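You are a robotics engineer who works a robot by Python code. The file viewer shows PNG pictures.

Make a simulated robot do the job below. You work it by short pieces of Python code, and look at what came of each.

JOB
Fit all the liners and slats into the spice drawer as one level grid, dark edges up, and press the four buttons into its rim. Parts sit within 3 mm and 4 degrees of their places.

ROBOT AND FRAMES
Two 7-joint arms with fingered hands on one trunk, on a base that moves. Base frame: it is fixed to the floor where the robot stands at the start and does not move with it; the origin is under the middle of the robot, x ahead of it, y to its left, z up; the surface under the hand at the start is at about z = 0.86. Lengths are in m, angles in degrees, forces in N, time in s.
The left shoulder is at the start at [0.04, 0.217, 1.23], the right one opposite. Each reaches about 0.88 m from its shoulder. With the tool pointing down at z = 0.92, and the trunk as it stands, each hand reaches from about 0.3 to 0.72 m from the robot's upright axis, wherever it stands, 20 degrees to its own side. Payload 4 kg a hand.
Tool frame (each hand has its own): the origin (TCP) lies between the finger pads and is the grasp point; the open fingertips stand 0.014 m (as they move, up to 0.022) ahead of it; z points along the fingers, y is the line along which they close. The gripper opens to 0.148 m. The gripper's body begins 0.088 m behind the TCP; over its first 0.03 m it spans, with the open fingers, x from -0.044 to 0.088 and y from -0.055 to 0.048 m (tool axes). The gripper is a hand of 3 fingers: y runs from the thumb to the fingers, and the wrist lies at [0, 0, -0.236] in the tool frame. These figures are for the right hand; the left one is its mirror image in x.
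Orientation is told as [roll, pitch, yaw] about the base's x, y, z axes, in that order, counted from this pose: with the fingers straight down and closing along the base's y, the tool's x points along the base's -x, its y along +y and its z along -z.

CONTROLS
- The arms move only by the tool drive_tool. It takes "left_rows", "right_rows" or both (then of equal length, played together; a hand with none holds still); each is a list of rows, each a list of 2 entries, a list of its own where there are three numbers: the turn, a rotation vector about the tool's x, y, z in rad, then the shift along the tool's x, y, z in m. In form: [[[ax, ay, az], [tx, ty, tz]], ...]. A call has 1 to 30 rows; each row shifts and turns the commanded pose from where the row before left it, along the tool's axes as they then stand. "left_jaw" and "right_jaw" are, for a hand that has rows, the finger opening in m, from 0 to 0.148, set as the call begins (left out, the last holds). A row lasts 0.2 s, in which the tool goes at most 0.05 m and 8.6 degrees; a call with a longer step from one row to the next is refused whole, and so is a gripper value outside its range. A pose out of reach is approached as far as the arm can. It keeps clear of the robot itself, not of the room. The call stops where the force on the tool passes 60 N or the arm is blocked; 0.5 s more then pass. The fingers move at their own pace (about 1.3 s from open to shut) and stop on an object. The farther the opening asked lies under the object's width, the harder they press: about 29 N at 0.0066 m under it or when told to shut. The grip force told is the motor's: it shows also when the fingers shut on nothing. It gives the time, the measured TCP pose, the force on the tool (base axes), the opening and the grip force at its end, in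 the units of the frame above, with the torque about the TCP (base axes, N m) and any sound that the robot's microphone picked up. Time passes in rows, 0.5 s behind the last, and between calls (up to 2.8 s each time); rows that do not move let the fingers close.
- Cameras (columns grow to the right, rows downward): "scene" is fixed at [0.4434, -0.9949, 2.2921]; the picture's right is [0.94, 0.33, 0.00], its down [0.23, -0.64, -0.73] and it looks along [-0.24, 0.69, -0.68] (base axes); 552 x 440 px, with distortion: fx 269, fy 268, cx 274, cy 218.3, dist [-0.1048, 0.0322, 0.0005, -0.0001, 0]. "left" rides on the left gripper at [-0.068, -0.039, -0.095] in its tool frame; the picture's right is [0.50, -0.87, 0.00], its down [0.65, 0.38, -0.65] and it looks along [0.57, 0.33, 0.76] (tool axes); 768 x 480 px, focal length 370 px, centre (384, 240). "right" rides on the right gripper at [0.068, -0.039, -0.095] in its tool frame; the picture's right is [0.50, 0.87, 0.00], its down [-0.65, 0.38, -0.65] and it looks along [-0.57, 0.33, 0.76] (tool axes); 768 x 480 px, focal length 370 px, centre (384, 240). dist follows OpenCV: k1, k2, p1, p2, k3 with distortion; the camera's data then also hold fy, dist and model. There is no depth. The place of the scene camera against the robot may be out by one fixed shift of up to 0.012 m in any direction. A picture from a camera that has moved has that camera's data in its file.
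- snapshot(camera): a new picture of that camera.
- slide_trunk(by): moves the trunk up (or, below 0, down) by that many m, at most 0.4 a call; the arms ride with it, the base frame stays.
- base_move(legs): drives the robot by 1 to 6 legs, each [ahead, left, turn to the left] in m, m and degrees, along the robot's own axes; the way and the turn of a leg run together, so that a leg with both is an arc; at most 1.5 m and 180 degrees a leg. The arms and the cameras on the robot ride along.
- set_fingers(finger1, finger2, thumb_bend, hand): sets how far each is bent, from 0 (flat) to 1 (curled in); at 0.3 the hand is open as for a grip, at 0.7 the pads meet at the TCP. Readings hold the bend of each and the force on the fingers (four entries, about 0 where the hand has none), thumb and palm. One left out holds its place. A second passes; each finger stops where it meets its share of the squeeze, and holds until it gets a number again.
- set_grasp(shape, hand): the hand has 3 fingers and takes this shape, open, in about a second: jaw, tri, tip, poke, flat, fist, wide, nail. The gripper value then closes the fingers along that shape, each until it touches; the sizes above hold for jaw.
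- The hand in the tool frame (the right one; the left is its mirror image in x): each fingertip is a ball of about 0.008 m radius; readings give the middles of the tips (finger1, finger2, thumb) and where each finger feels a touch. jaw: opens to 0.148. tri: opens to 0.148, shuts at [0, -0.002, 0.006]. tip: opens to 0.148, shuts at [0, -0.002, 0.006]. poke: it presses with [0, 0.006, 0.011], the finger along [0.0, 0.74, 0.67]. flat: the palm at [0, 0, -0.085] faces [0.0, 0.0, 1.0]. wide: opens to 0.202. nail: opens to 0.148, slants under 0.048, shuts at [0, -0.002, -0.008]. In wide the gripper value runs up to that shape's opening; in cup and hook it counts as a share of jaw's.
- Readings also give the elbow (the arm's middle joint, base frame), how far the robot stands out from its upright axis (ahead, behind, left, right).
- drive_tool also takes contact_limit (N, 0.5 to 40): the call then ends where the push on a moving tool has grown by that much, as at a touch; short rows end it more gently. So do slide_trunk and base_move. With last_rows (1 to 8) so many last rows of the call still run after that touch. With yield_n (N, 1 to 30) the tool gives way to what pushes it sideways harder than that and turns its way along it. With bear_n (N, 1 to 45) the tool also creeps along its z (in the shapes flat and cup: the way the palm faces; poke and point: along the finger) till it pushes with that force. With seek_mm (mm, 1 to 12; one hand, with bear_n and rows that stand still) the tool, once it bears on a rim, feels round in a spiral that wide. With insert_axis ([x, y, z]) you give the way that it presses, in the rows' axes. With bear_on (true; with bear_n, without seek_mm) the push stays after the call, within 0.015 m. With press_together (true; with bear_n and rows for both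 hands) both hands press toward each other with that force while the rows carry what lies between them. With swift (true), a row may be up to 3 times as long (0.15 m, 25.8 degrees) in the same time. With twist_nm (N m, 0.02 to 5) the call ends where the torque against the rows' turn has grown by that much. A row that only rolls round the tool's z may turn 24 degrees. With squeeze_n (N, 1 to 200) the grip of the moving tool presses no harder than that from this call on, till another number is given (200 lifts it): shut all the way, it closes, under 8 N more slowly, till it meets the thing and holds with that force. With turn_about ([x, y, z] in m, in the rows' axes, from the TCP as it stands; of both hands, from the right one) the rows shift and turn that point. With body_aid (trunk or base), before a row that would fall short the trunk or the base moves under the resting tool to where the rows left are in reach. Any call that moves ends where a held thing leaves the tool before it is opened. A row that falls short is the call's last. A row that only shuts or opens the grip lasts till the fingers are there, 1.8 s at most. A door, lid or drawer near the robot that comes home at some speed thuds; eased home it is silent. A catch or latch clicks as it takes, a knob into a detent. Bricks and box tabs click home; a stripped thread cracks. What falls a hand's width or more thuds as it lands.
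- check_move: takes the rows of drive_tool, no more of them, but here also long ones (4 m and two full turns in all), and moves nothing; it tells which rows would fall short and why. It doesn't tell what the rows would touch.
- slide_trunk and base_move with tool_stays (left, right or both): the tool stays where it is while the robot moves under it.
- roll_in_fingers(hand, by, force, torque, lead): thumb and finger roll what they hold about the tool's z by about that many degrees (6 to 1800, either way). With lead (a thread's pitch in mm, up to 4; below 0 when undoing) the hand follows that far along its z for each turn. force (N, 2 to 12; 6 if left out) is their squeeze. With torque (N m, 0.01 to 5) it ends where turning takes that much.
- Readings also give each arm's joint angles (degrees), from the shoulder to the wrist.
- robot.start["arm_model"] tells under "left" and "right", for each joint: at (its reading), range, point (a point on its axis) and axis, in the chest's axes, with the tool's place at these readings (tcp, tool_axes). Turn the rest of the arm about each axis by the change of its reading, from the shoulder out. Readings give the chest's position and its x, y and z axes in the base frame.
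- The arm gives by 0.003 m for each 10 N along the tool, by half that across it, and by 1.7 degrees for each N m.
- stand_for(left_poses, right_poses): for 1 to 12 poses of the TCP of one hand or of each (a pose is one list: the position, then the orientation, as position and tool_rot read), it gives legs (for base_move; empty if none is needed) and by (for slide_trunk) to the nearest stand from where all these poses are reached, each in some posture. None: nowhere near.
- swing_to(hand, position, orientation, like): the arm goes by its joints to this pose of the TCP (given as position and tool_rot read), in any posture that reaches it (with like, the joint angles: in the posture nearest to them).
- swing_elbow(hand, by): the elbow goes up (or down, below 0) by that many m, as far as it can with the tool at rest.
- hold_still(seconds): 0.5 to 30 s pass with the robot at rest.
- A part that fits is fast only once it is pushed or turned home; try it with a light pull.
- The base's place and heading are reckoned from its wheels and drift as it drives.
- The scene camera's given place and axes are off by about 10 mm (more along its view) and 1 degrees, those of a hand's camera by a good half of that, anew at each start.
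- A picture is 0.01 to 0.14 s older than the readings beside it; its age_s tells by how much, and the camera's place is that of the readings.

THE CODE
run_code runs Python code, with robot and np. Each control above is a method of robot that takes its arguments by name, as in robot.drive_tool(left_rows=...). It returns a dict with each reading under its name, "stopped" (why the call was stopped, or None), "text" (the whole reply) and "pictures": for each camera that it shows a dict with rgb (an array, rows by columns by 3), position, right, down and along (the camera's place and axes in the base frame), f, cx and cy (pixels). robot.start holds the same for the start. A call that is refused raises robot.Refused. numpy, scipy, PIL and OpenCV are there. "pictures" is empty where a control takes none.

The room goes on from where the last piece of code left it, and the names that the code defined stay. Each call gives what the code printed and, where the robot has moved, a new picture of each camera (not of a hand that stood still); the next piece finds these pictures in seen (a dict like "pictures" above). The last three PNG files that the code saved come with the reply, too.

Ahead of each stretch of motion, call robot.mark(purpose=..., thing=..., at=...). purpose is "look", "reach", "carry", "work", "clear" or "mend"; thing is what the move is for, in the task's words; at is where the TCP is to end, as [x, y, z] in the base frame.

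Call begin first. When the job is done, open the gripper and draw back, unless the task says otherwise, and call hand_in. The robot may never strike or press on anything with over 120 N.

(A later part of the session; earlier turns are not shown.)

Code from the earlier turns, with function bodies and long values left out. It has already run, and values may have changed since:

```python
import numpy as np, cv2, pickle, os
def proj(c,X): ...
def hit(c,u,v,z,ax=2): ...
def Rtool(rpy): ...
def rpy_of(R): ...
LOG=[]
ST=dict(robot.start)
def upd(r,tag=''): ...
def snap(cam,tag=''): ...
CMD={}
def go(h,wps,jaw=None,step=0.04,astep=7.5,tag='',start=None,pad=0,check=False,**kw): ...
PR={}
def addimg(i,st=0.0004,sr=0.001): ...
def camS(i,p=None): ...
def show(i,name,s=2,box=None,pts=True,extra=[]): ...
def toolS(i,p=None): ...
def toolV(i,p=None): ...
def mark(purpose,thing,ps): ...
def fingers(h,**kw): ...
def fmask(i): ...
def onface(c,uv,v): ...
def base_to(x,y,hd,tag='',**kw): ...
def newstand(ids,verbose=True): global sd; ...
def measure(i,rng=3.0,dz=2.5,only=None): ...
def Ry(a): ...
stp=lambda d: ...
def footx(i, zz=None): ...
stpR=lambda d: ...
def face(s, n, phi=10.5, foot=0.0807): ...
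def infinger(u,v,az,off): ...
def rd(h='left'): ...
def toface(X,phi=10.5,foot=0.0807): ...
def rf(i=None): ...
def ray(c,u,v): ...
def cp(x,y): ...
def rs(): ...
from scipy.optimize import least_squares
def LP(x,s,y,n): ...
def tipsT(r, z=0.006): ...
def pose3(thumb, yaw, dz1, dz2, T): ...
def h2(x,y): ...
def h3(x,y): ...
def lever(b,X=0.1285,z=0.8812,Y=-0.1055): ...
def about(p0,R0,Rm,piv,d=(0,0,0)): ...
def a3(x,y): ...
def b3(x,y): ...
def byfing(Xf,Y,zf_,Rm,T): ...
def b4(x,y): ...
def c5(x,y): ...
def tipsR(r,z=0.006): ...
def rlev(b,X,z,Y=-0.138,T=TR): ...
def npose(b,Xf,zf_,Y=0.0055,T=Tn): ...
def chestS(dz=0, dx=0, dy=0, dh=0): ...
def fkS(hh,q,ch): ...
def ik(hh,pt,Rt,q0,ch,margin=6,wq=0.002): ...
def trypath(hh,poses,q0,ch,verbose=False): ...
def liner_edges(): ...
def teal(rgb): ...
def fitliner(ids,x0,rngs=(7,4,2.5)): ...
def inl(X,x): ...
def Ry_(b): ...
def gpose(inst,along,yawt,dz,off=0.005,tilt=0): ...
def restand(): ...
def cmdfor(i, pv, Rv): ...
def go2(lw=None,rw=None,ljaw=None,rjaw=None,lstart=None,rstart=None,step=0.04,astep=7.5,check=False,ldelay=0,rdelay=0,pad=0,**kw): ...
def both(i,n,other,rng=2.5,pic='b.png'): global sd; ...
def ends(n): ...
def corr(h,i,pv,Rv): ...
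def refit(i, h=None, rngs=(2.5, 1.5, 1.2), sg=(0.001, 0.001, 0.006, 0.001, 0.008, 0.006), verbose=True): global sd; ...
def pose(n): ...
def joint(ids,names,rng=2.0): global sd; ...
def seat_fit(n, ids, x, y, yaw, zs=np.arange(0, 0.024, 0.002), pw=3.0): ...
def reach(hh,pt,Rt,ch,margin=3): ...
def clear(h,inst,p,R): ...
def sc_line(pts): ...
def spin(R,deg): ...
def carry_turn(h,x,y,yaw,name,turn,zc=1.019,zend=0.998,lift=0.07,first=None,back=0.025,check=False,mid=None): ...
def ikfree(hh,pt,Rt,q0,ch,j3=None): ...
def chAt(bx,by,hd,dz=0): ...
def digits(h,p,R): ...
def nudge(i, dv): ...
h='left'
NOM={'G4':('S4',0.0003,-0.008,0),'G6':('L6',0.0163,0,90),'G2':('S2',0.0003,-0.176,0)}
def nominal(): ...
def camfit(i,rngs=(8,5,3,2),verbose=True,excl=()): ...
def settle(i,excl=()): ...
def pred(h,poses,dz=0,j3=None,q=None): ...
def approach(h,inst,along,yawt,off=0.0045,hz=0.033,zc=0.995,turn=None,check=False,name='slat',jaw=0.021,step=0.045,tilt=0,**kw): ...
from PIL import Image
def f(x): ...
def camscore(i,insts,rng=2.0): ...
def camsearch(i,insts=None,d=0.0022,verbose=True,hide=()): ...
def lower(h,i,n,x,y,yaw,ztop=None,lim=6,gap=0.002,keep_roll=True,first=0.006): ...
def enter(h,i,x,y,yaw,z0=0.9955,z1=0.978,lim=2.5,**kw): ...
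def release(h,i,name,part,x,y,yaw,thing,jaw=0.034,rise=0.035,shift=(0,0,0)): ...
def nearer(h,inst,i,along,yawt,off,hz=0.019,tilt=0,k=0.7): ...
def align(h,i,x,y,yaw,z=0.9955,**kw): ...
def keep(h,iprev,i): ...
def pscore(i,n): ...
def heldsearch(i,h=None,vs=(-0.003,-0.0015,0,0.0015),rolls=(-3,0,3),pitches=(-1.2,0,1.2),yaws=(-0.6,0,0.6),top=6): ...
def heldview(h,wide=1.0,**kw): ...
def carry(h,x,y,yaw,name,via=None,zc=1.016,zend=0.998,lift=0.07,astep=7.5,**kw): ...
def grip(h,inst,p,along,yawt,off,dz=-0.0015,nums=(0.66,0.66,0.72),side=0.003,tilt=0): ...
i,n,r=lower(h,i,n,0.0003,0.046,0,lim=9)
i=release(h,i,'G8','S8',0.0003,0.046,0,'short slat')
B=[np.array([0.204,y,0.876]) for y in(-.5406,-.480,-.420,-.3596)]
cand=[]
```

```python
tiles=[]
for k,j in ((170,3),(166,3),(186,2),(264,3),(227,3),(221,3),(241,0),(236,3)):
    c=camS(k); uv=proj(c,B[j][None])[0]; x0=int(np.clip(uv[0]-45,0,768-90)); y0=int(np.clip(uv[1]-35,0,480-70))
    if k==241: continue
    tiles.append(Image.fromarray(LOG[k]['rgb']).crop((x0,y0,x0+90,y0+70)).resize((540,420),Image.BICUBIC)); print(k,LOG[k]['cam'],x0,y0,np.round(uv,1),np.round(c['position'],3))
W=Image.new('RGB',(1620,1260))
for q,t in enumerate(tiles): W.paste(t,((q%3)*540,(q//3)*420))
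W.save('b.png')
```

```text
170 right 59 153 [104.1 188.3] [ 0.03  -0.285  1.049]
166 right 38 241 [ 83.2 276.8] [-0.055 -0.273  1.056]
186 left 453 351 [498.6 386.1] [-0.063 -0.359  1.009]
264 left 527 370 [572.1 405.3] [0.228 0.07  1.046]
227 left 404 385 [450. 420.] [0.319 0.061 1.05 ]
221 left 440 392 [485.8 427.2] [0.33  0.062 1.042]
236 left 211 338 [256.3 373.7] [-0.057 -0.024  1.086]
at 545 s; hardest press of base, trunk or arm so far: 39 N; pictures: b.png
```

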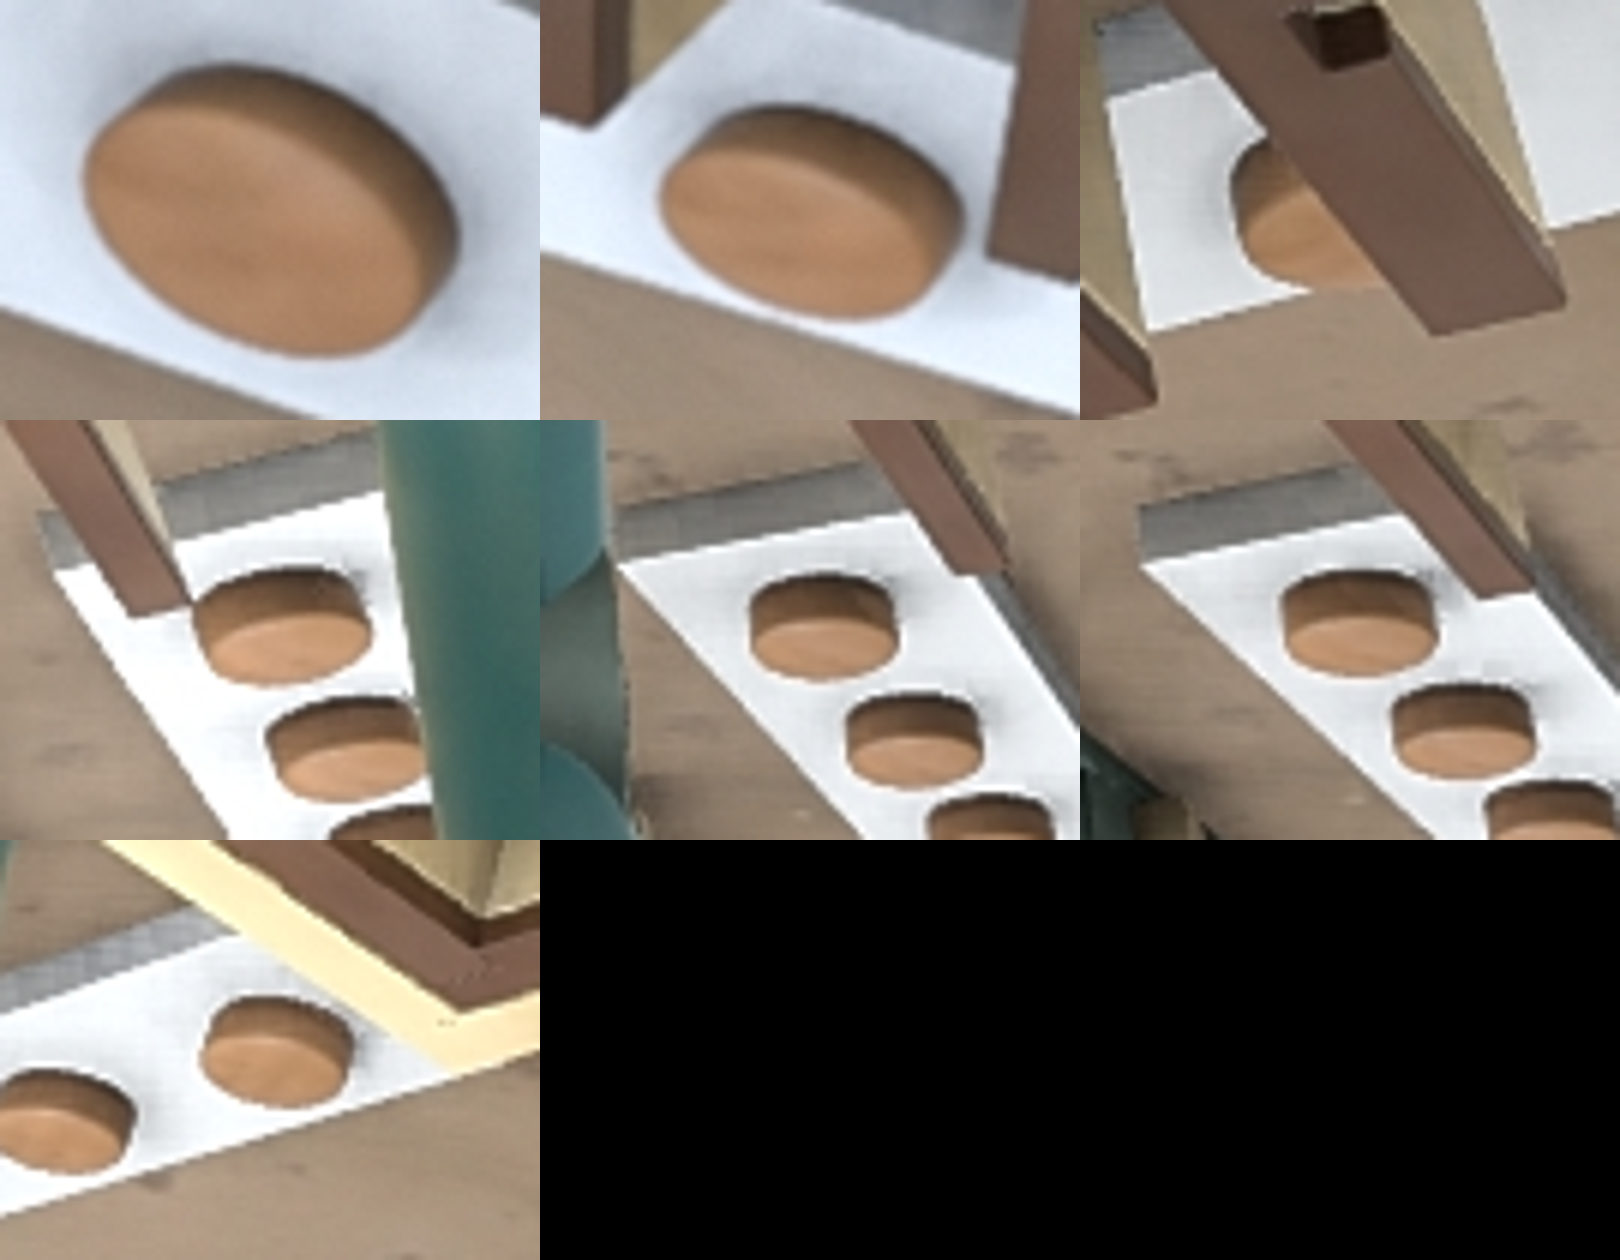

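```python
import cv2
from scipy.ndimage import map_coordinates, gaussian_filter
def circ(o,r,Q=np.eye(3),n=72):
    a=np.arange(n)*2*np.pi/n; return o+np.stack([np.cos(a)*r,np.sin(a)*r,0*a],1)@Q.T
def sil(c,o,r,hh,Q=np.eye(3),n=72):
    P=np.vstack([circ(o,r,Q,n),circ(o-Q[:,2]*hh,r,Q,n)]); uv=proj(c,P); idx=cv2.convexHull(uv.astype(np.float32),returnPoints=False).ravel()
    return uv[idx],idx
def sdist(poly,pts):
    A=poly; Bq=np.roll(poly,-1,0); D=Bq-A; L=np.linalg.norm(D,axis=1); ok=L>1e-6; A,D,L=A[ok],D[ok],L[ok]
    N=np.stack([D[:,1],-D[:,0]],1)/L[:,None]; cen=poly.mean(0); N*=np.sign(((A-cen)*N).sum(1))[:,None]
    return ((pts[:,None,:]-A[None])*N[None]).sum(2).max(1)
def orange(k):
    im=LOG[k]['rgb'].astype(float); return gaussian_filter((im[...,0]-im[...,2])/(im[...,0]+im[...,2]+20),0.6)
def lum(k): return gaussian_filter(LOG[k]['rgb'][...,2].astype(float),0.5)
def siledge(k,poly,rng=4,white=True):
    cen=poly.mean(0); L=lum(k); O=orange(k); out=[]
    Bq=np.roll(poly,-1,0); seg=np.linalg.norm(Bq-poly,axis=1); s=np.r_[0,np.cumsum(seg)]
    for t in np.arange(0,s[-1],1.5):
        j=np.searchsorted(s,t,'right')-1; d=(Bq[j]-poly[j])/seg[j]; pt=poly[j]+d*(t-s[j]); nn=np.array([d[1],-d[0]]); nn*=np.sign((pt-cen)@nn)
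        ts=np.arange(-rng-2,rng+2.01,0.25); xy=pt+ts[:,None]*nn
        if xy.min()<1 or xy[:,0].max()>766 or xy[:,1].max()>478: continue
        l=map_coordinates(L,[xy[:,1],xy[:,0]],order=1); o=map_coordinates(O,[xy[:,1],xy[:,0]],order=1)
        g=np.gradient(l); g[:8]=0; g[-8:]=0; m=np.argmax(g)
        if m<8 or m>len(ts)-9: continue
        if o[m-8]>0.1 and o[m+8]<0.04 and l[m+8]>l[m-8]+40:
            w=np.clip(np.gradient(l)[m-5:m+6],0,None); out.append(pt+nn*(ts[m-5:m+6]@w/w.sum()))
    return np.array(out).reshape(-1,2)
views=[(k,j) for z,k,j,uv in cand if z<0.5 and k>150]
x=np.array([0.204,-.5406,0.204,-.480,0.204,-.420,0.204,-.3596,0.876,0.012,0.008])
for it,rng in enumerate((5,3,2,2)):
    E=[]
    for k,j in views:
        c=camS(k); poly,_=sil(c,np.array([x[2*j],x[2*j+1],x[8]]),x[9],x[10]); pts=siledge(k,poly,rng)
        if len(pts)>12: E.append((k,j,c,pts))
    def f(x): return np.concatenate([sdist(sil(c,np.array([x[2*j],x[2*j+1],x[8]]),x[9],x[10],n=48)[0],pts) for k,j,c,pts in E])
    s=least_squares(f,x,loss='soft_l1',f_scale=0.5,x_scale=0.001,diff_step=None); x=s.x; print(len(E),np.round(x,4),np.median(np.abs(s.fun)))
print([(k,j,len(p_)) for k,j,c,p_ in E])
```

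```text
50 [ 0.2052 -0.54    0.2051 -0.4797  0.205  -0.4198  0.205  -0.3598  0.8789
  0.0136  0.008 ] 0.21070295519962975
50 [ 0.2051 -0.54    0.2049 -0.4798  0.205  -0.4198  0.2051 -0.3598  0.8789
  0.0136  0.0081] 0.1967399169638227
50 [ 0.2051 -0.54    0.2049 -0.4798  0.205  -0.4198  0.2051 -0.3598  0.8789
  0.0136  0.0081] 0.1932440458896274
50 [ 0.2051 -0.54    0.2049 -0.4798  0.205  -0.4198  0.2051 -0.3598  0.8789
  0.0136  0.0081] 0.1938141500486295
[(170, 3, 112), (166, 3, 92), (186, 2, 19), (164, 3, 85), (161, 3, 83), (159, 3, 82), (158, 1, 29), (185, 2, 39), (173, 2, 22), (172, 1, 43), (156, 1, 55), (158, 3, 25), (172, 2, 45), (181, 0, 70), (151, 2, 68), (155, 2, 68), (156, 3, 45), (222, 3, 29), (223, 3, 27), (151, 3, 60), (155, 3, 60), (225, 3, 51), (226, 3, 51), (228, 3, 45), (181, 3, 53), (221, 3, 49), (237, 3, 22), (227, 3, 48), (240, 3, 24), (183, 0, 48), (236, 3, 46), (224, 3, 41), (221, 2, 44), (240, 2, 40), (227, 2, 44), (183, 2, 45), (184, 3, 48), (224, 2, 34), (183, 3, 43), (160, 3, 45), (167, 3, 45), (162, 3, 45), (163, 3, 45), (165, 3, 45), (169, 3, 45), (171, 3, 33), (205, 2, 25), (227, 1, 35), (157, 3, 45), (207, 2, 36)]
at 545 s; hardest press of base, trunk or arm so far: 39 N; pictures: none, as the robot has not moved
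```

```python
BT=[np.array([x[2*j],x[2*j+1],x[8]]) for j in range(4)]; BR,BH=0.0138,0.008
HO=[np.array(v) for v in ((.146,-.1477,.9317),(.146,.1404,.9317),(-.1458,-.1477,.9317),(-.1458,.1403,.9317))]
print([ (k,round(PR[k],4)) for k in PR if k[0] in 'hH' and len(k)<6])
for yw in (0,60,90):
    print('yaw',yw); Ry_=Rtool([0,0,yw])
    pred('left',[([0.1,-0.15,0.99],Ry_),(BT[3]+[0,0,0.05],Ry_),(BT[3],Ry_),(BT[2],Ry_),([0.15,0,0.99],Ry_),(HO[1]+[0,0,0.01],Ry_),([0,0.14,0.97],Ry_),(HO[3]+[0,0,0.04],Ry_),(HO[3]+[0,0,0.01],Ry_)])
```

```text
[('H1x', 0.1462), ('H1y', -0.1477), ('H2x', 0.146), ('H2y', 0.1404), ('H3x', -0.1458), ('H3y', -0.1477), ('H4x', -0.1458), ('H4y', 0.1403), ('hr', 0.0046), ('hh', 0.06)]
yaw 0
[ 0.1  -0.15  0.99] [  94.    60.8  -89.7  108.1 -124.5  113.9  -57.4] 0.0 elbow [-0.022  0.101  1.209]
[ 0.205 -0.36   0.929] [  86.9   21.7  -89.7   57.8 -125.8  106.5  -64.8] 0.0 elbow [ 0.036 -0.137  1.176]
[ 0.205 -0.36   0.879] [  82.1   20.8  -89.7   55.7 -126.   101.   -63.4] 0.0 elbow [ 0.033 -0.142  1.147]
[ 0.205 -0.42   0.879] [  82.4    8.9  -89.7   39.5 -125.3  100.9  -67.7] 0.0 elbow [ 0.017 -0.216  1.147]
[0.15 0.   0.99] [  94.1   73.7  -89.7   93.2 -127.1  115.7  -86.2] 0.0 elbow [-0.075  0.164  1.204]
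[0.146 0.14  0.942] [  86.9   83.9  -89.7   80.7 -123.3  105.6 -103.9] 0.0 elbow [-0.126  0.205  1.191]
[0.   0.14 0.97] [  92.6  105.6  -89.7  114.1 -127.   113.7  -96.3] 0.0 elbow [-0.253  0.258  1.191]
[-0.146  0.14   0.972] [  98.9  128.4  -89.7  137.1 -131.1  122.9 -101. ] 0.0 elbow [-0.395  0.258  1.163]
[-0.146  0.14   0.942] [  76.3  128.2  -89.7  137.  -119.2   91.6  -85.4] 0.0 elbow [-0.391  0.257  1.242]
yaw 60
[ 0.1  -0.15  0.99] [  94.    60.8  -89.7  108.1 -124.5  113.9    2.6] 0.0 elbow [-0.022  0.101  1.209]
[ 0.205 -0.36   0.929] [  86.9   21.7  -89.7   57.9 -125.8  106.5   -4.8] 0.0 elbow [ 0.036 -0.137  1.176]
[ 0.205 -0.36   0.879] [  82.1   20.8  -89.7   55.7 -126.   101.    -3.3] 0.0 elbow [ 0.033 -0.142  1.147]
[ 0.205 -0.42   0.879] [  82.4    9.   -89.7   39.5 -125.3  100.9   -7.7] 0.0 elbow [ 0.017 -0.216  1.147]
[0.15 0.   0.99] [  94.1   73.7  -89.7   93.3 -127.1  115.7  -26.2] 0.0 elbow [-0.075  0.164  1.204]
[0.146 0.14  0.942] [  86.9   83.9  -89.7   80.7 -123.3  105.6  -43.9] 0.0 elbow [-0.126  0.205  1.191]
[0.   0.14 0.97] [  92.6  105.6  -89.7  114.1 -127.   113.7  -36.3] 0.0 elbow [-0.253  0.258  1.191]
[-0.146  0.14   0.972] [  98.9  128.4  -89.7  137.1 -131.1  122.9  -41.1] 0.0 elbow [-0.395  0.258  1.163]
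[-0.146  0.14   0.942] [  76.3  128.2  -89.7  137.  -119.1   91.5  -25.4] 0.0 elbow [-0.391  0.257  1.242]
yaw 90
[ 0.1  -0.15  0.99] [  94.    60.8  -89.7  108.1 -124.5  113.9   32.7] 0.0 elbow [-0.022  0.101  1.209]
[ 0.205 -0.36   0.929] [  86.9   21.7  -89.7   57.9 -125.8  106.5   25.2] 0.0 elbow [ 0.036 -0.137  1.176]
[ 0.205 -0.36   0.879] [  82.1   20.8  -89.7   55.7 -126.   101.    26.7] 0.0 elbow [ 0.033 -0.142  1.147]
[ 0.205 -0.42   0.879] [  82.4    9.   -89.7   39.5 -125.3  100.9   22.3] 0.0 elbow [ 0.017 -0.216  1.147]
[0.15 0.   0.99] [  94.1   73.7  -89.7   93.3 -127.1  115.7    3.8] 0.0 elbow [-0.075  0.164  1.204]
[0.146 0.14  0.942] [  86.9   83.9  -89.7   80.7 -123.3  105.6  -13.9] 0.0 elbow [-0.126  0.205  1.191]
[0.   0.14 0.97] [  92.6  105.6  -89.7  114.1 -127.   113.7   -6.2] 0.0 elbow [-0.253  0.258  1.191]
[-0.146  0.14   0.972] [  98.9  128.4  -89.7  137.1 -131.1  122.9  -11. ] 0.0 elbow [-0.395  0.258  1.163]
[-0.146  0.14   0.942] [  76.3  128.2  -89.7  137.  -119.1   91.5    4.6] 0.0 elbow [-0.391  0.257  1.242]
at 545 s; hardest press of base, trunk or arm so far: 39 N; pictures: none, as the robot has not moved
```

```python
CMD[h]=(toolV(i)[0],toolV(i)[1]); R90=Rtool([0,0,90])
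mark('reach','button',BT[3])
r=robot.set_grasp(shape='nail',hand=h); upd(r); print(r['text'][:900])
p0,R0=CMD[h]; pg=BT[3]+[0,0,0.030]; u=pg-p0; u[2]=0; u/=np.linalg.norm(u)
wps=[(p0+u*0.025+[0,0,0.004],R0,0.03),(np.r_[(pg-u*0.05)[:2],0.968],R90,0.045),(pg-u*0.008+[0,0,0.018],R90,0.033),(pg,R90,0.012)]
r=go(h,wps,start=CMD[h],astep=8.5,check=True)
if 'every row' in r['text']:
    r=go(h,wps,start=CMD[h],astep=8.5,jaw=0.039); rd(h)
    e=snap(h); i=e['id']; Image.fromarray(LOG[i]['rgb']).resize((1536,960),Image.BICUBIC).save('a.png')
```

```text
time_s: 545.5
left_position: [0.6241, 0.2731, 0.9832]
left_tool_rot: [3.1, 0.7, -3.3]
left_force: [-0.1, -0.8, -0.5]
left_torque: [-0.02, 0.02, -0.01]
left_grip_width: 0.1426
left_gripper_force: 0.1
left_shape: nail
left_bend: [0.31, 0.3, 0.32]
left_finger forces: [0.1, 0.0, 0.1, 0.0, 0.1, 0.1]
left_fingertips: [[-0.0695, 0.0398, 0.0072], [0.0698, 0.0415, 0.0061], [-0.0002, -0.0811, 0.0069]]
left_joint angles: [96.0, 95.4, -89.7, 126.2, -130.0, 121.7, -78.7]
left_elbow: [0.4486, 0.4763, 1.1946]
right_position: [0.3739, -0.533, 1.0699]
right_tool_rot: [0.2, 0.0, -25.4]
right_force: [-0.4, -0.4, 1.1]
right_torque: [-0.01, -0.01, -0.01]
right_grip_width: 0.0374
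right_gripper_force: 0.0
right_shape: jaw
right_bend: [0.6, 0.6, 0.6]
right_finger forces: [0.0, 0.1, 0.0, 0.0, 0.1, 0.0]
right_fingertips: [[0.0231, 0.0139, 0.005], [-0.022, 0.0127, 0.0064], [0.0001, -0.0263, 0.0064]]
right_joint an
16 every row is in reach
left fingertips at the last pose, as now bent (base frame): [[0.774, -0.07, 0.904], [0.766, -0.21, 0.905], [0.891, -0.147, 0.905]]
t 549.9 left [0.8142, -0.1436, 0.9096] [-0.4, 0.0, 87.1] F [-0.4, 1.2, 0.1] T [0.01, 0.03, -0.01] w 0.0379 gf 0.1 q [81.7, 22.0, -81.9, 59.2, -134.8, 109.3, 24.1] chest z 1.1974 stopped: None
    left joints allow a turn about the tool's z of: [200.0, -160.0]
    hardest press of base, trunk or arm so far: 39 N
    stops so far: 4
tips [[-0.0239, 0.0132, -0.0078], [0.0248, 0.0146, -0.0079], [-0.0004, -0.0282, -0.0085]] w 0.0379 ff [0.0, 0.0, 0.0, 0.1, 0.1, 0.0] bend [0.64, 0.64, 0.52]
at 550 s; hardest press of base, trunk or arm so far: 39 N; pictures: scene, left, a.png
```

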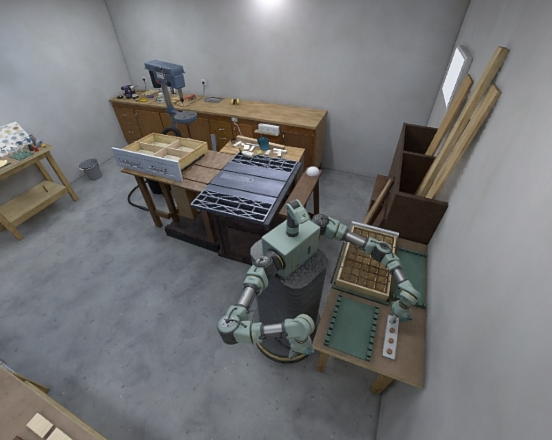

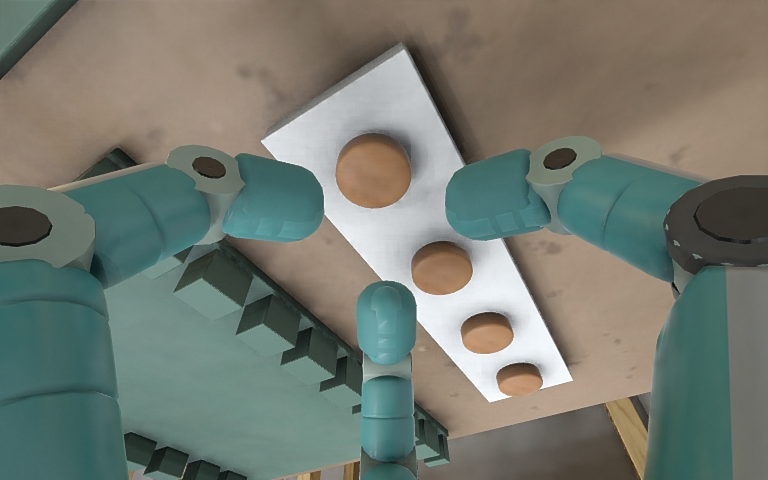

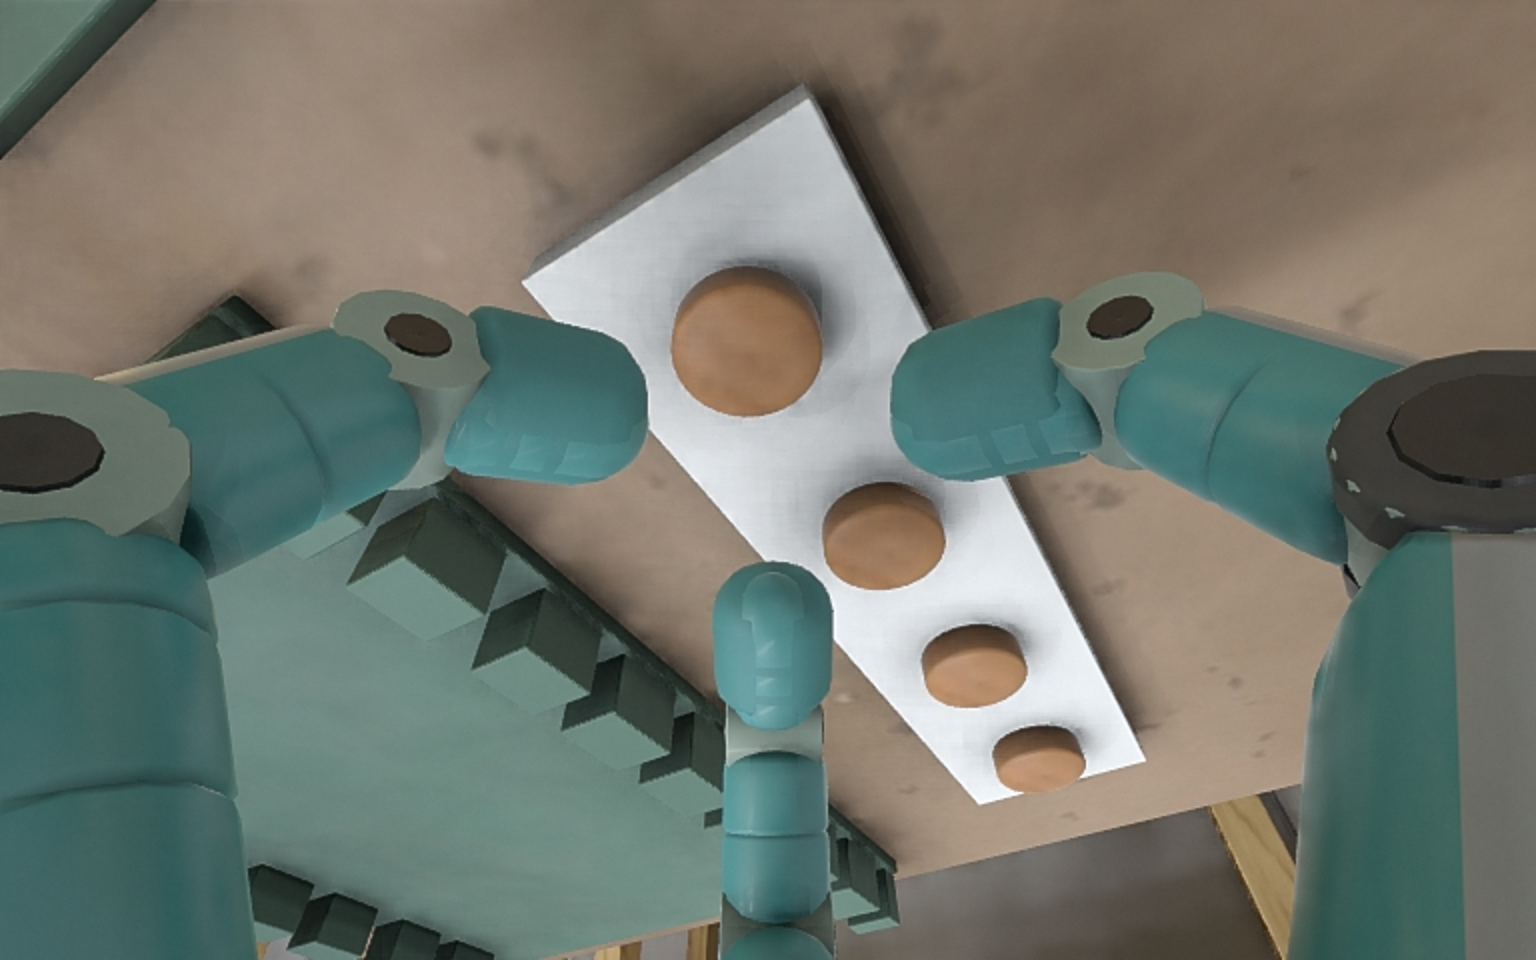

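```python
def btnfit(i,js,rngs=(8,4,2,2),shape=False,draw=True):
    global BR,BH
    if f'i{i}_tx' not in PR: addimg(i,0.0007,0.0014)
    ks=[f'i{i}_{a}' for a in('tx','ty','tz','rx','ry','rz')]; sg=np.array([.0012]*3+[.002]*3)
    x0=np.array([PR[k] for k in ks]+[BR,BH])
    for rng in rngs:
        c=camS(i); E=[(j,siledge(i,sil(c,BT[j],BR,BH)[0],rng)) for j in js]
        def f(x):
            for k,v in zip(ks,x): PR[k]=v
            c=camS(i); r_,h_=(x[6],x[7]) if shape else (BR,BH)
            return np.concatenate([sdist(sil(c,BT[j],r_,h_)[0],pts)/0.5/np.sqrt(max(1,len(pts)/15)) for j,pts in E if len(pts)]+[x[:6]/sg,(x[6:]-[0.0138,0.008])/0.001])
        s=least_squares(f,x0,loss='soft_l1',x_scale=0.001); x0=s.x; f(x0)
    if shape: BR,BH=x0[6:]
    p,R=toolV(i); p2,R2=toolS(i); print('img',i,'tool',np.round(p,4),np.round(rpy_of(R),2),'minus reading',np.round((p-p2)*1e3,1),'n',[len(e_[1]) for e_ in E],'r,h',np.round(x0[6:],4),'res',np.round(np.median(np.abs(s.fun)),2))
    if draw: drawb(i,[(BT[j],np.eye(3)) for j in js],np.vstack([e_[1] for e_ in E]))
    return p,R
def drawb(i,poses,pts=None,s=3,box=(200,40,600,400),name='a.png',holes=()):
    from PIL import ImageDraw
    x0,y0,x1,y1=box; im=Image.fromarray(LOG[i]['rgb']).crop(box).resize(((x1-x0)*s,(y1-y0)*s),Image.BICUBIC); d=ImageDraw.Draw(im); c=camS(i)
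    T=lambda uv:[((u+.5-x0)*s,(v+.5-y0)*s) for u,v in uv]
    for o,Q in poses:
        d.polygon(T(sil(c,o,BR,BH,Q)[0]),outline=(0,255,0)); d.polygon(T(proj(c,circ(o,BR,Q))),outline=(0,160,255))
    for o in holes: d.polygon(T(proj(c,circ(o,0.0046))),outline=(255,0,255))
    if pts is not None:
        for u,v in T(pts): d.point((u,v),fill=(255,0,0))
    im.save(name)
p,R=btnfit(i,[0,1,2,3],shape=True); print('button in tool',np.round(R.T@(BT[3]-p),4),'vision-cmd',np.round((p-CMD[h][0])*1e3,1))
c=camS(i)
for uv in ((261,141),(403,47),(572,380),(490,402)): print(np.round(hit(c,*uv,0.871),4))
```

```text
img 278 tool [ 0.2084 -0.3615  0.91  ] [-5.000e-01  4.000e-02  9.006e+01] minus reading [-1.1  0.8  0.4] n [63, 102, 121, 134] r,h [0.0137 0.0081] res 0.13
button in tool [-0.0018  0.0036  0.031 ] vision-cmd [ 3.4 -1.7  1. ]
[ 0.1759 -0.33    0.871 ]
[ 0.2348 -0.3291  0.871 ]
[ 0.2344 -0.5679  0.871 ]
[ 0.1761 -0.5684  0.871 ]
at 550 s; hardest press of base, trunk or arm so far: 39 N; pictures: a.png
```

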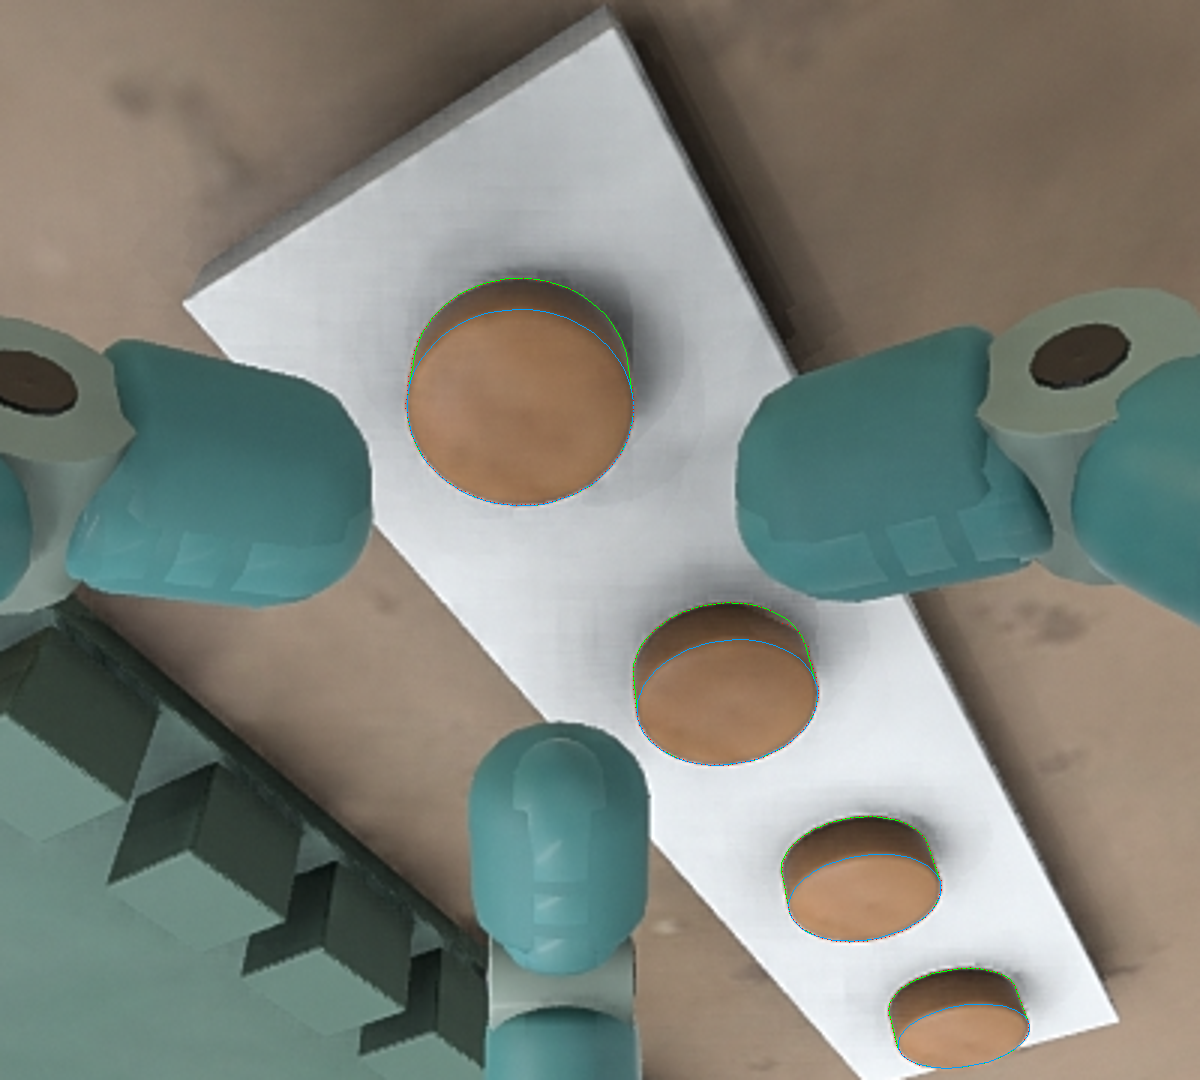

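```python
def bdown(j,i,zt=0.8705):
    p,R=toolV(i); pc,Rc=CMD[h]; d=pc-p; Rg=R90@R.T@Rc
    a=np.r_[BT[j][:2],0.889]+d; b=np.r_[BT[j][:2],0.879]+d; c_=np.r_[BT[j][:2],zt]+d
    r=go(h,[(a,Rg,0.005),(b,Rg,0.004),(c_,Rg,0.0015)],start=CMD[h],contact_limit=3); rd(h)
    e=snap(h); i=e['id']; p,R=btnfit(i,[q for q in range(j+1)]); print('button in tool',np.round(R.T@(BT[j]-p),4)); return i,r
i,r=bdown(3,i)
```

```text
t 553.2 left [0.8076, -0.14, 0.8727] [0.0, 0.1, 87.1] F [-0.2, -0.5, -0.6] T [0.01, 0.04, -0.01] w 0.0379 gf 0.1 q [77.9, 22.2, -81.4, 59.2, -135.1, 105.7, 25.8] chest z 1.1974 stopped: None
    left joints allow a turn about the tool's z of: [200.0, -160.0]
    hardest press of base, trunk or arm so far: 39 N
    stops so far: 4
tips [[-0.0239, 0.0132, -0.0078], [0.0248, 0.0146, -0.0079], [-0.0004, -0.0282, -0.0085]] w 0.0379 ff [0.0, 0.1, 0.0, 0.0, 0.0, 0.0] bend [0.64, 0.64, 0.52]
img 279 tool [ 0.2028 -0.3585  0.8723] [6.000e-02 1.900e-01 9.009e+01] minus reading [ 0.1  0.6 -0.4] n [61, 116, 142, 97] r,h [0.0138 0.008 ] res 0.24
button in tool [ 0.0013 -0.0023 -0.0066]
at 553 s; hardest press of base, trunk or arm so far: 39 N; pictures: scene, left, a.png
```

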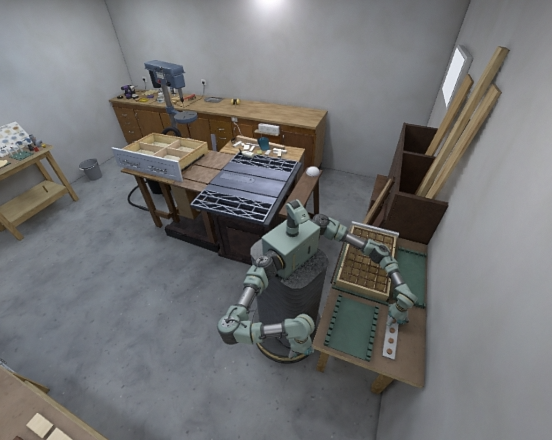

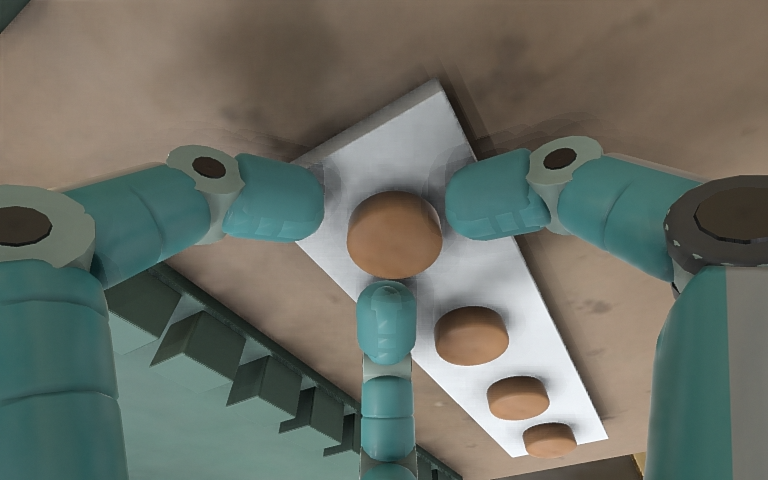

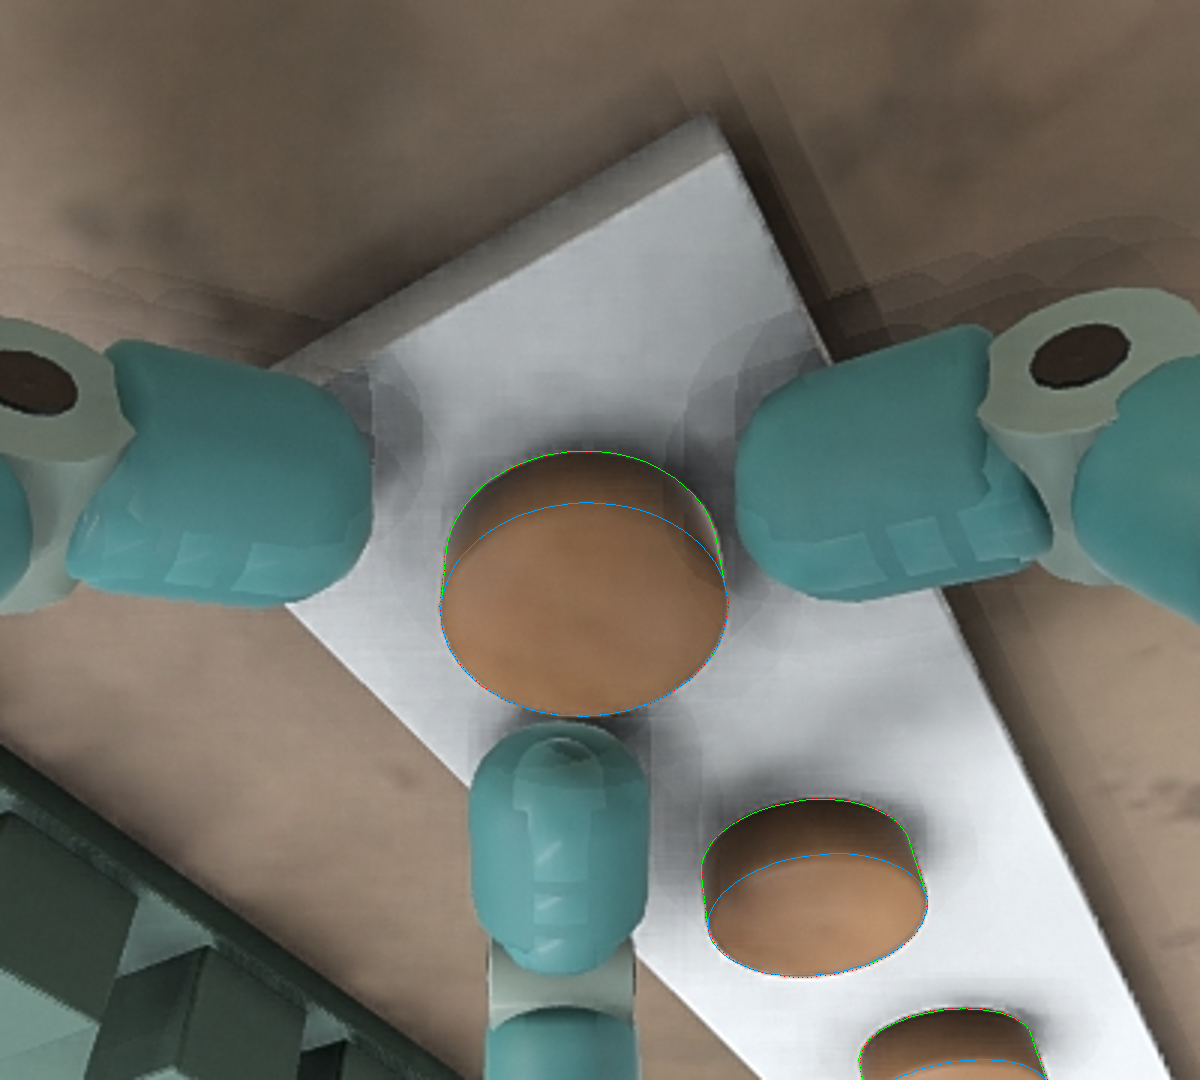

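```python
import inspect
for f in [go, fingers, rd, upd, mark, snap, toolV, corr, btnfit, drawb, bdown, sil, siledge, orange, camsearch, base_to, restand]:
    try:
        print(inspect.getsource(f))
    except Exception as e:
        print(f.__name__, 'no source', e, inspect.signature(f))
print(CMD['left'])
show(279,'a.png',2)
```

```text
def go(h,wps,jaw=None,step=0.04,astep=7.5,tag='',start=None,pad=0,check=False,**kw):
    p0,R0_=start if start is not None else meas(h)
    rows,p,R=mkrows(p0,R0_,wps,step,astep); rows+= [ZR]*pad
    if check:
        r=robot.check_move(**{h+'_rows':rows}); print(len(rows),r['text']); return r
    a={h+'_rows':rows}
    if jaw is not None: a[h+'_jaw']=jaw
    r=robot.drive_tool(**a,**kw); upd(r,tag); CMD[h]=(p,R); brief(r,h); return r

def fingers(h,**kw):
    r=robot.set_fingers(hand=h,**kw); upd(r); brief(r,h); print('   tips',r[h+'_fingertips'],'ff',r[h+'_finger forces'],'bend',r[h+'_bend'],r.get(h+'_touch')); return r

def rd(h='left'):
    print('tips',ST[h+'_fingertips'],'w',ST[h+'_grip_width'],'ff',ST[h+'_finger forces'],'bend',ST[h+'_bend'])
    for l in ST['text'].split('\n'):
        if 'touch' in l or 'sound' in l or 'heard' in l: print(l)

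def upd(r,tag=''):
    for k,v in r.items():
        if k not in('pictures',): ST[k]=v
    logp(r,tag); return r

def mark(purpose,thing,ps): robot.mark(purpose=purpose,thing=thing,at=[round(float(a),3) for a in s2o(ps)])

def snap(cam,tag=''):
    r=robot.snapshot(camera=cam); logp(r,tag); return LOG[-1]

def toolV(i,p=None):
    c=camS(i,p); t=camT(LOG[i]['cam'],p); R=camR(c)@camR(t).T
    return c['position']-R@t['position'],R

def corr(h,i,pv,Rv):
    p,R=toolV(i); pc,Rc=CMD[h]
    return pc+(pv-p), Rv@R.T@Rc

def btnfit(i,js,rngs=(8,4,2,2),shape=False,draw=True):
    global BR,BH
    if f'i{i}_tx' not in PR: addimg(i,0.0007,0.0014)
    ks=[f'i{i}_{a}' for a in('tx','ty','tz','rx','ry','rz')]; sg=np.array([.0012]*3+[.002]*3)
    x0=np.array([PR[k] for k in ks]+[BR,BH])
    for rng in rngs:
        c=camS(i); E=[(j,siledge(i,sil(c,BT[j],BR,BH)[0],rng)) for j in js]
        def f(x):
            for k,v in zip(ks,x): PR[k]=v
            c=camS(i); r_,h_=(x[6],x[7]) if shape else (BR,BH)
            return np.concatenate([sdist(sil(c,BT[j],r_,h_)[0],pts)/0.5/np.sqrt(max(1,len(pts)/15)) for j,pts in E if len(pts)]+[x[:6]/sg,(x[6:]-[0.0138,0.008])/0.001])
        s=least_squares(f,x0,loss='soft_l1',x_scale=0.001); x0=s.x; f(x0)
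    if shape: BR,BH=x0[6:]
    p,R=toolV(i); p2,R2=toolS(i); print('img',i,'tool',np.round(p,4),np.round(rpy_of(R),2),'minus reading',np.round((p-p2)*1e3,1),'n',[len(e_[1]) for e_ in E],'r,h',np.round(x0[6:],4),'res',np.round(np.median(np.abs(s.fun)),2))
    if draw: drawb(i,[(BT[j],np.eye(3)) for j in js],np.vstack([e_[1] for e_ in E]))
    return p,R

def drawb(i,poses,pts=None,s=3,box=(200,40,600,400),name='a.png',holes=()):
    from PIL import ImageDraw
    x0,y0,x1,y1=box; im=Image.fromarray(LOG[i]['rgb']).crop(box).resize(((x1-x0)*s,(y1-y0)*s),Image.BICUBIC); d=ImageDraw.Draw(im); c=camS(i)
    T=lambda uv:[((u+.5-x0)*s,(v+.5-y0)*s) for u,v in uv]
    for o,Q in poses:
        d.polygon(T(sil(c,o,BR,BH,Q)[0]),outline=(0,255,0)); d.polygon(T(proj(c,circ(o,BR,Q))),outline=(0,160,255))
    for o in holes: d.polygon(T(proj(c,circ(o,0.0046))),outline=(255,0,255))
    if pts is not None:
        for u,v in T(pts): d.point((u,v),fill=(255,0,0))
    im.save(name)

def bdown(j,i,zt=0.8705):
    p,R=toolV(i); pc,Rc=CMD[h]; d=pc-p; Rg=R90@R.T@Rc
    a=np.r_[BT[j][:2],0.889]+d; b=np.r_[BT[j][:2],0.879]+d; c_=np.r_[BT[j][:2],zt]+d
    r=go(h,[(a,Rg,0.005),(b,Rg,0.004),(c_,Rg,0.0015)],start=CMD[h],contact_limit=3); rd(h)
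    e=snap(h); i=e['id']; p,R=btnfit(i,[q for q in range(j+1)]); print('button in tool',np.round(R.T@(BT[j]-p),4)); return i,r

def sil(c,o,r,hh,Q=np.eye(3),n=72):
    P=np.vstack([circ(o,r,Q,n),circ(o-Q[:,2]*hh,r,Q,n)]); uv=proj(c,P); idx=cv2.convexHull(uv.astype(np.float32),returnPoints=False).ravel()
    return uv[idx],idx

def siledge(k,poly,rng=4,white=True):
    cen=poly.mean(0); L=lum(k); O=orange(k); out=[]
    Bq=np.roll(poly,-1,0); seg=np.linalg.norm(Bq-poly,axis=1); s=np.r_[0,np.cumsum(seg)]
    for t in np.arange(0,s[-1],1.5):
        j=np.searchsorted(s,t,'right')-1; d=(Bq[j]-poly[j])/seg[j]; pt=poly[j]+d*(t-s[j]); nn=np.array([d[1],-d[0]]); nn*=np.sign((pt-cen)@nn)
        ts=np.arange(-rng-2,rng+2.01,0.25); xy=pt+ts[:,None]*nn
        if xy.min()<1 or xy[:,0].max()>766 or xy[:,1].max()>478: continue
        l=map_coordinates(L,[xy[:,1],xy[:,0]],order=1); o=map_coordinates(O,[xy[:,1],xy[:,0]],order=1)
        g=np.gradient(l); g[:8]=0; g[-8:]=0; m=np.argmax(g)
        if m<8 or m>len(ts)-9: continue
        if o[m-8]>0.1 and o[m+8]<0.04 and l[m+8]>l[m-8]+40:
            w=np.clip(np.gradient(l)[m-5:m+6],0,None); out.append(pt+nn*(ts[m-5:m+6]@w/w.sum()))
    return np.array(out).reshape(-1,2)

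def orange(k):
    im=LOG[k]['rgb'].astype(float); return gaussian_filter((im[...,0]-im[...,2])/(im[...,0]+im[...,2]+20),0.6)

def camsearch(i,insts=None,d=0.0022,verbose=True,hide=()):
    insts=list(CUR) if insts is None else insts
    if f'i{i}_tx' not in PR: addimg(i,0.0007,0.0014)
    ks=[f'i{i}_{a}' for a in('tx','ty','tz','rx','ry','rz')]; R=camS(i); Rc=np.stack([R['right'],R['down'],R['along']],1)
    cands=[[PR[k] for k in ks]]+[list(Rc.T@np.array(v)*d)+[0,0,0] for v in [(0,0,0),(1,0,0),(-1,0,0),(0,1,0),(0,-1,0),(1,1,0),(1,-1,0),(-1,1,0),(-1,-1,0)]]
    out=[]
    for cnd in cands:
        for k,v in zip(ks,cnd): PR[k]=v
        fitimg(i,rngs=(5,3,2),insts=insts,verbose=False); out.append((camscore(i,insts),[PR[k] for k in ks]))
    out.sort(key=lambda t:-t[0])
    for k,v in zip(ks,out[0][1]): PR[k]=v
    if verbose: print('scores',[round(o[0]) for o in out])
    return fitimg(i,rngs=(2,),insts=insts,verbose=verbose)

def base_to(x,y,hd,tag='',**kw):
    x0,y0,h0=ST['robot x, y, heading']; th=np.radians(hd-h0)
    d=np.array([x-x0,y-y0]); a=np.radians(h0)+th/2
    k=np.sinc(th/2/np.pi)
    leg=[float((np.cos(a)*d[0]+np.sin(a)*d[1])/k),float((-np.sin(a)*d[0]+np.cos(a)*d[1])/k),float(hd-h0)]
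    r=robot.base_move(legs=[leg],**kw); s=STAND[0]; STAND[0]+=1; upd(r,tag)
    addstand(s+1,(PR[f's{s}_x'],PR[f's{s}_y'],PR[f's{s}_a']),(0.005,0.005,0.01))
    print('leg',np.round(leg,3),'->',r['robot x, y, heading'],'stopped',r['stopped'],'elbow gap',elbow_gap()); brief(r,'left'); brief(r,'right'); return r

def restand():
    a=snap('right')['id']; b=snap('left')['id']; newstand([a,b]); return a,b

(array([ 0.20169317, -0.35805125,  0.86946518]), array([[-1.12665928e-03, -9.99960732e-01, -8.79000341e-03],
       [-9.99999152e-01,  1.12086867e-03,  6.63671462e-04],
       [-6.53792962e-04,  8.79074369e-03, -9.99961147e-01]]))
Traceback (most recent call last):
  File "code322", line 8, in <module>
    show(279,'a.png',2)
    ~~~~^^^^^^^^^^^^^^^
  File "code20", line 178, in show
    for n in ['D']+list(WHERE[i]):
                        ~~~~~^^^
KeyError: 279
at 553 s; hardest press of base, trunk or arm so far: 39 N; pictures: none, as the robot has not moved
```

```python
h='left'
p,R=btnfit(279,[0,1,2,3])
print(R.T@(BT[3]-p)); rd(h); print(ST['text'][:2500])
Image.fromarray(LOG[279]['rgb']).resize((1536,960),Image.BICUBIC).save('b.png')
```

```text
img 279 tool [ 0.2028 -0.3585  0.8723] [6.000e-02 1.900e-01 9.009e+01] minus reading [ 0.1  0.6 -0.4] n [61, 116, 142, 97] r,h [0.0138 0.008 ] res 0.24
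[ 0.00133266 -0.00227128 -0.00660106]
tips [[-0.0239, 0.0132, -0.0078], [0.0248, 0.0146, -0.0079], [-0.0004, -0.0282, -0.0085]] w 0.0379 ff [0.0, 0.1, 0.0, 0.0, 0.0, 0.0] bend [0.64, 0.64, 0.52]
time_s: 553.2
left_position: [0.8076, -0.14, 0.8727]
left_tool_rot: [0.0, 0.1, 87.1]
left_force: [-0.2, -0.5, -0.6]
left_torque: [0.01, 0.04, -0.01]
left_grip_width: 0.0379
left_gripper_force: 0.1
left_shape: nail
left_bend: [0.64, 0.64, 0.52]
left_finger forces: [0.0, 0.1, 0.0, 0.0, 0.0, 0.0]
left_fingertips: [[-0.0239, 0.0132, -0.0078], [0.0248, 0.0146, -0.0079], [-0.0004, -0.0282, -0.0085]]
left_joint angles: [77.9, 22.2, -81.4, 59.2, -135.1, 105.7, 25.8]
left_elbow: [0.6491, 0.0936, 1.1301]
right_position: [0.3724, -0.5338, 1.0701]
right_tool_rot: [0.3, 0.0, -25.4]
right_force: [1.0, 0.0, 0.3]
right_torque: [0.02, 0.0, -0.03]
right_grip_width: 0.0374
right_gripper_force: 0.0
right_shape: jaw
right_bend: [0.6, 0.6, 0.6]
right_finger forces: [0.0, 0.1, 0.0, 0.0, 0.0, 0.0]
right_fingertips: [[0.0231, 0.0139, 0.005], [-0.022, 0.0127, 0.0064], [0.0001, -0.0263, 0.0064]]
right_joint angles: [110.7, 67.5, -94.8, 115.0, -119.5, 123.2, 95.3]
right_elbow: [0.1039, -0.6113, 1.2559]
left joints allow a turn about the tool's z of: [200.0, -160.0]
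trunk travel left (down, up): [-0.366, 0.14]
robot x, y, heading: [0.1626, -0.0369, -25.8]
stands out: [0.702, 0.276, 0.399, 0.613]
chest position: [0.1654, -0.0394, 1.1974]
chest axes: [[0.901, -0.4338, -0.0046], [0.4338, 0.901, 0.001], [0.0037, -0.0029, 1.0]]
hardest press of base, trunk or arm so far: 39 N
stops so far: 4
at 553 s; hardest press of base, trunk or arm so far: 39 N; pictures: a.png, b.png
```

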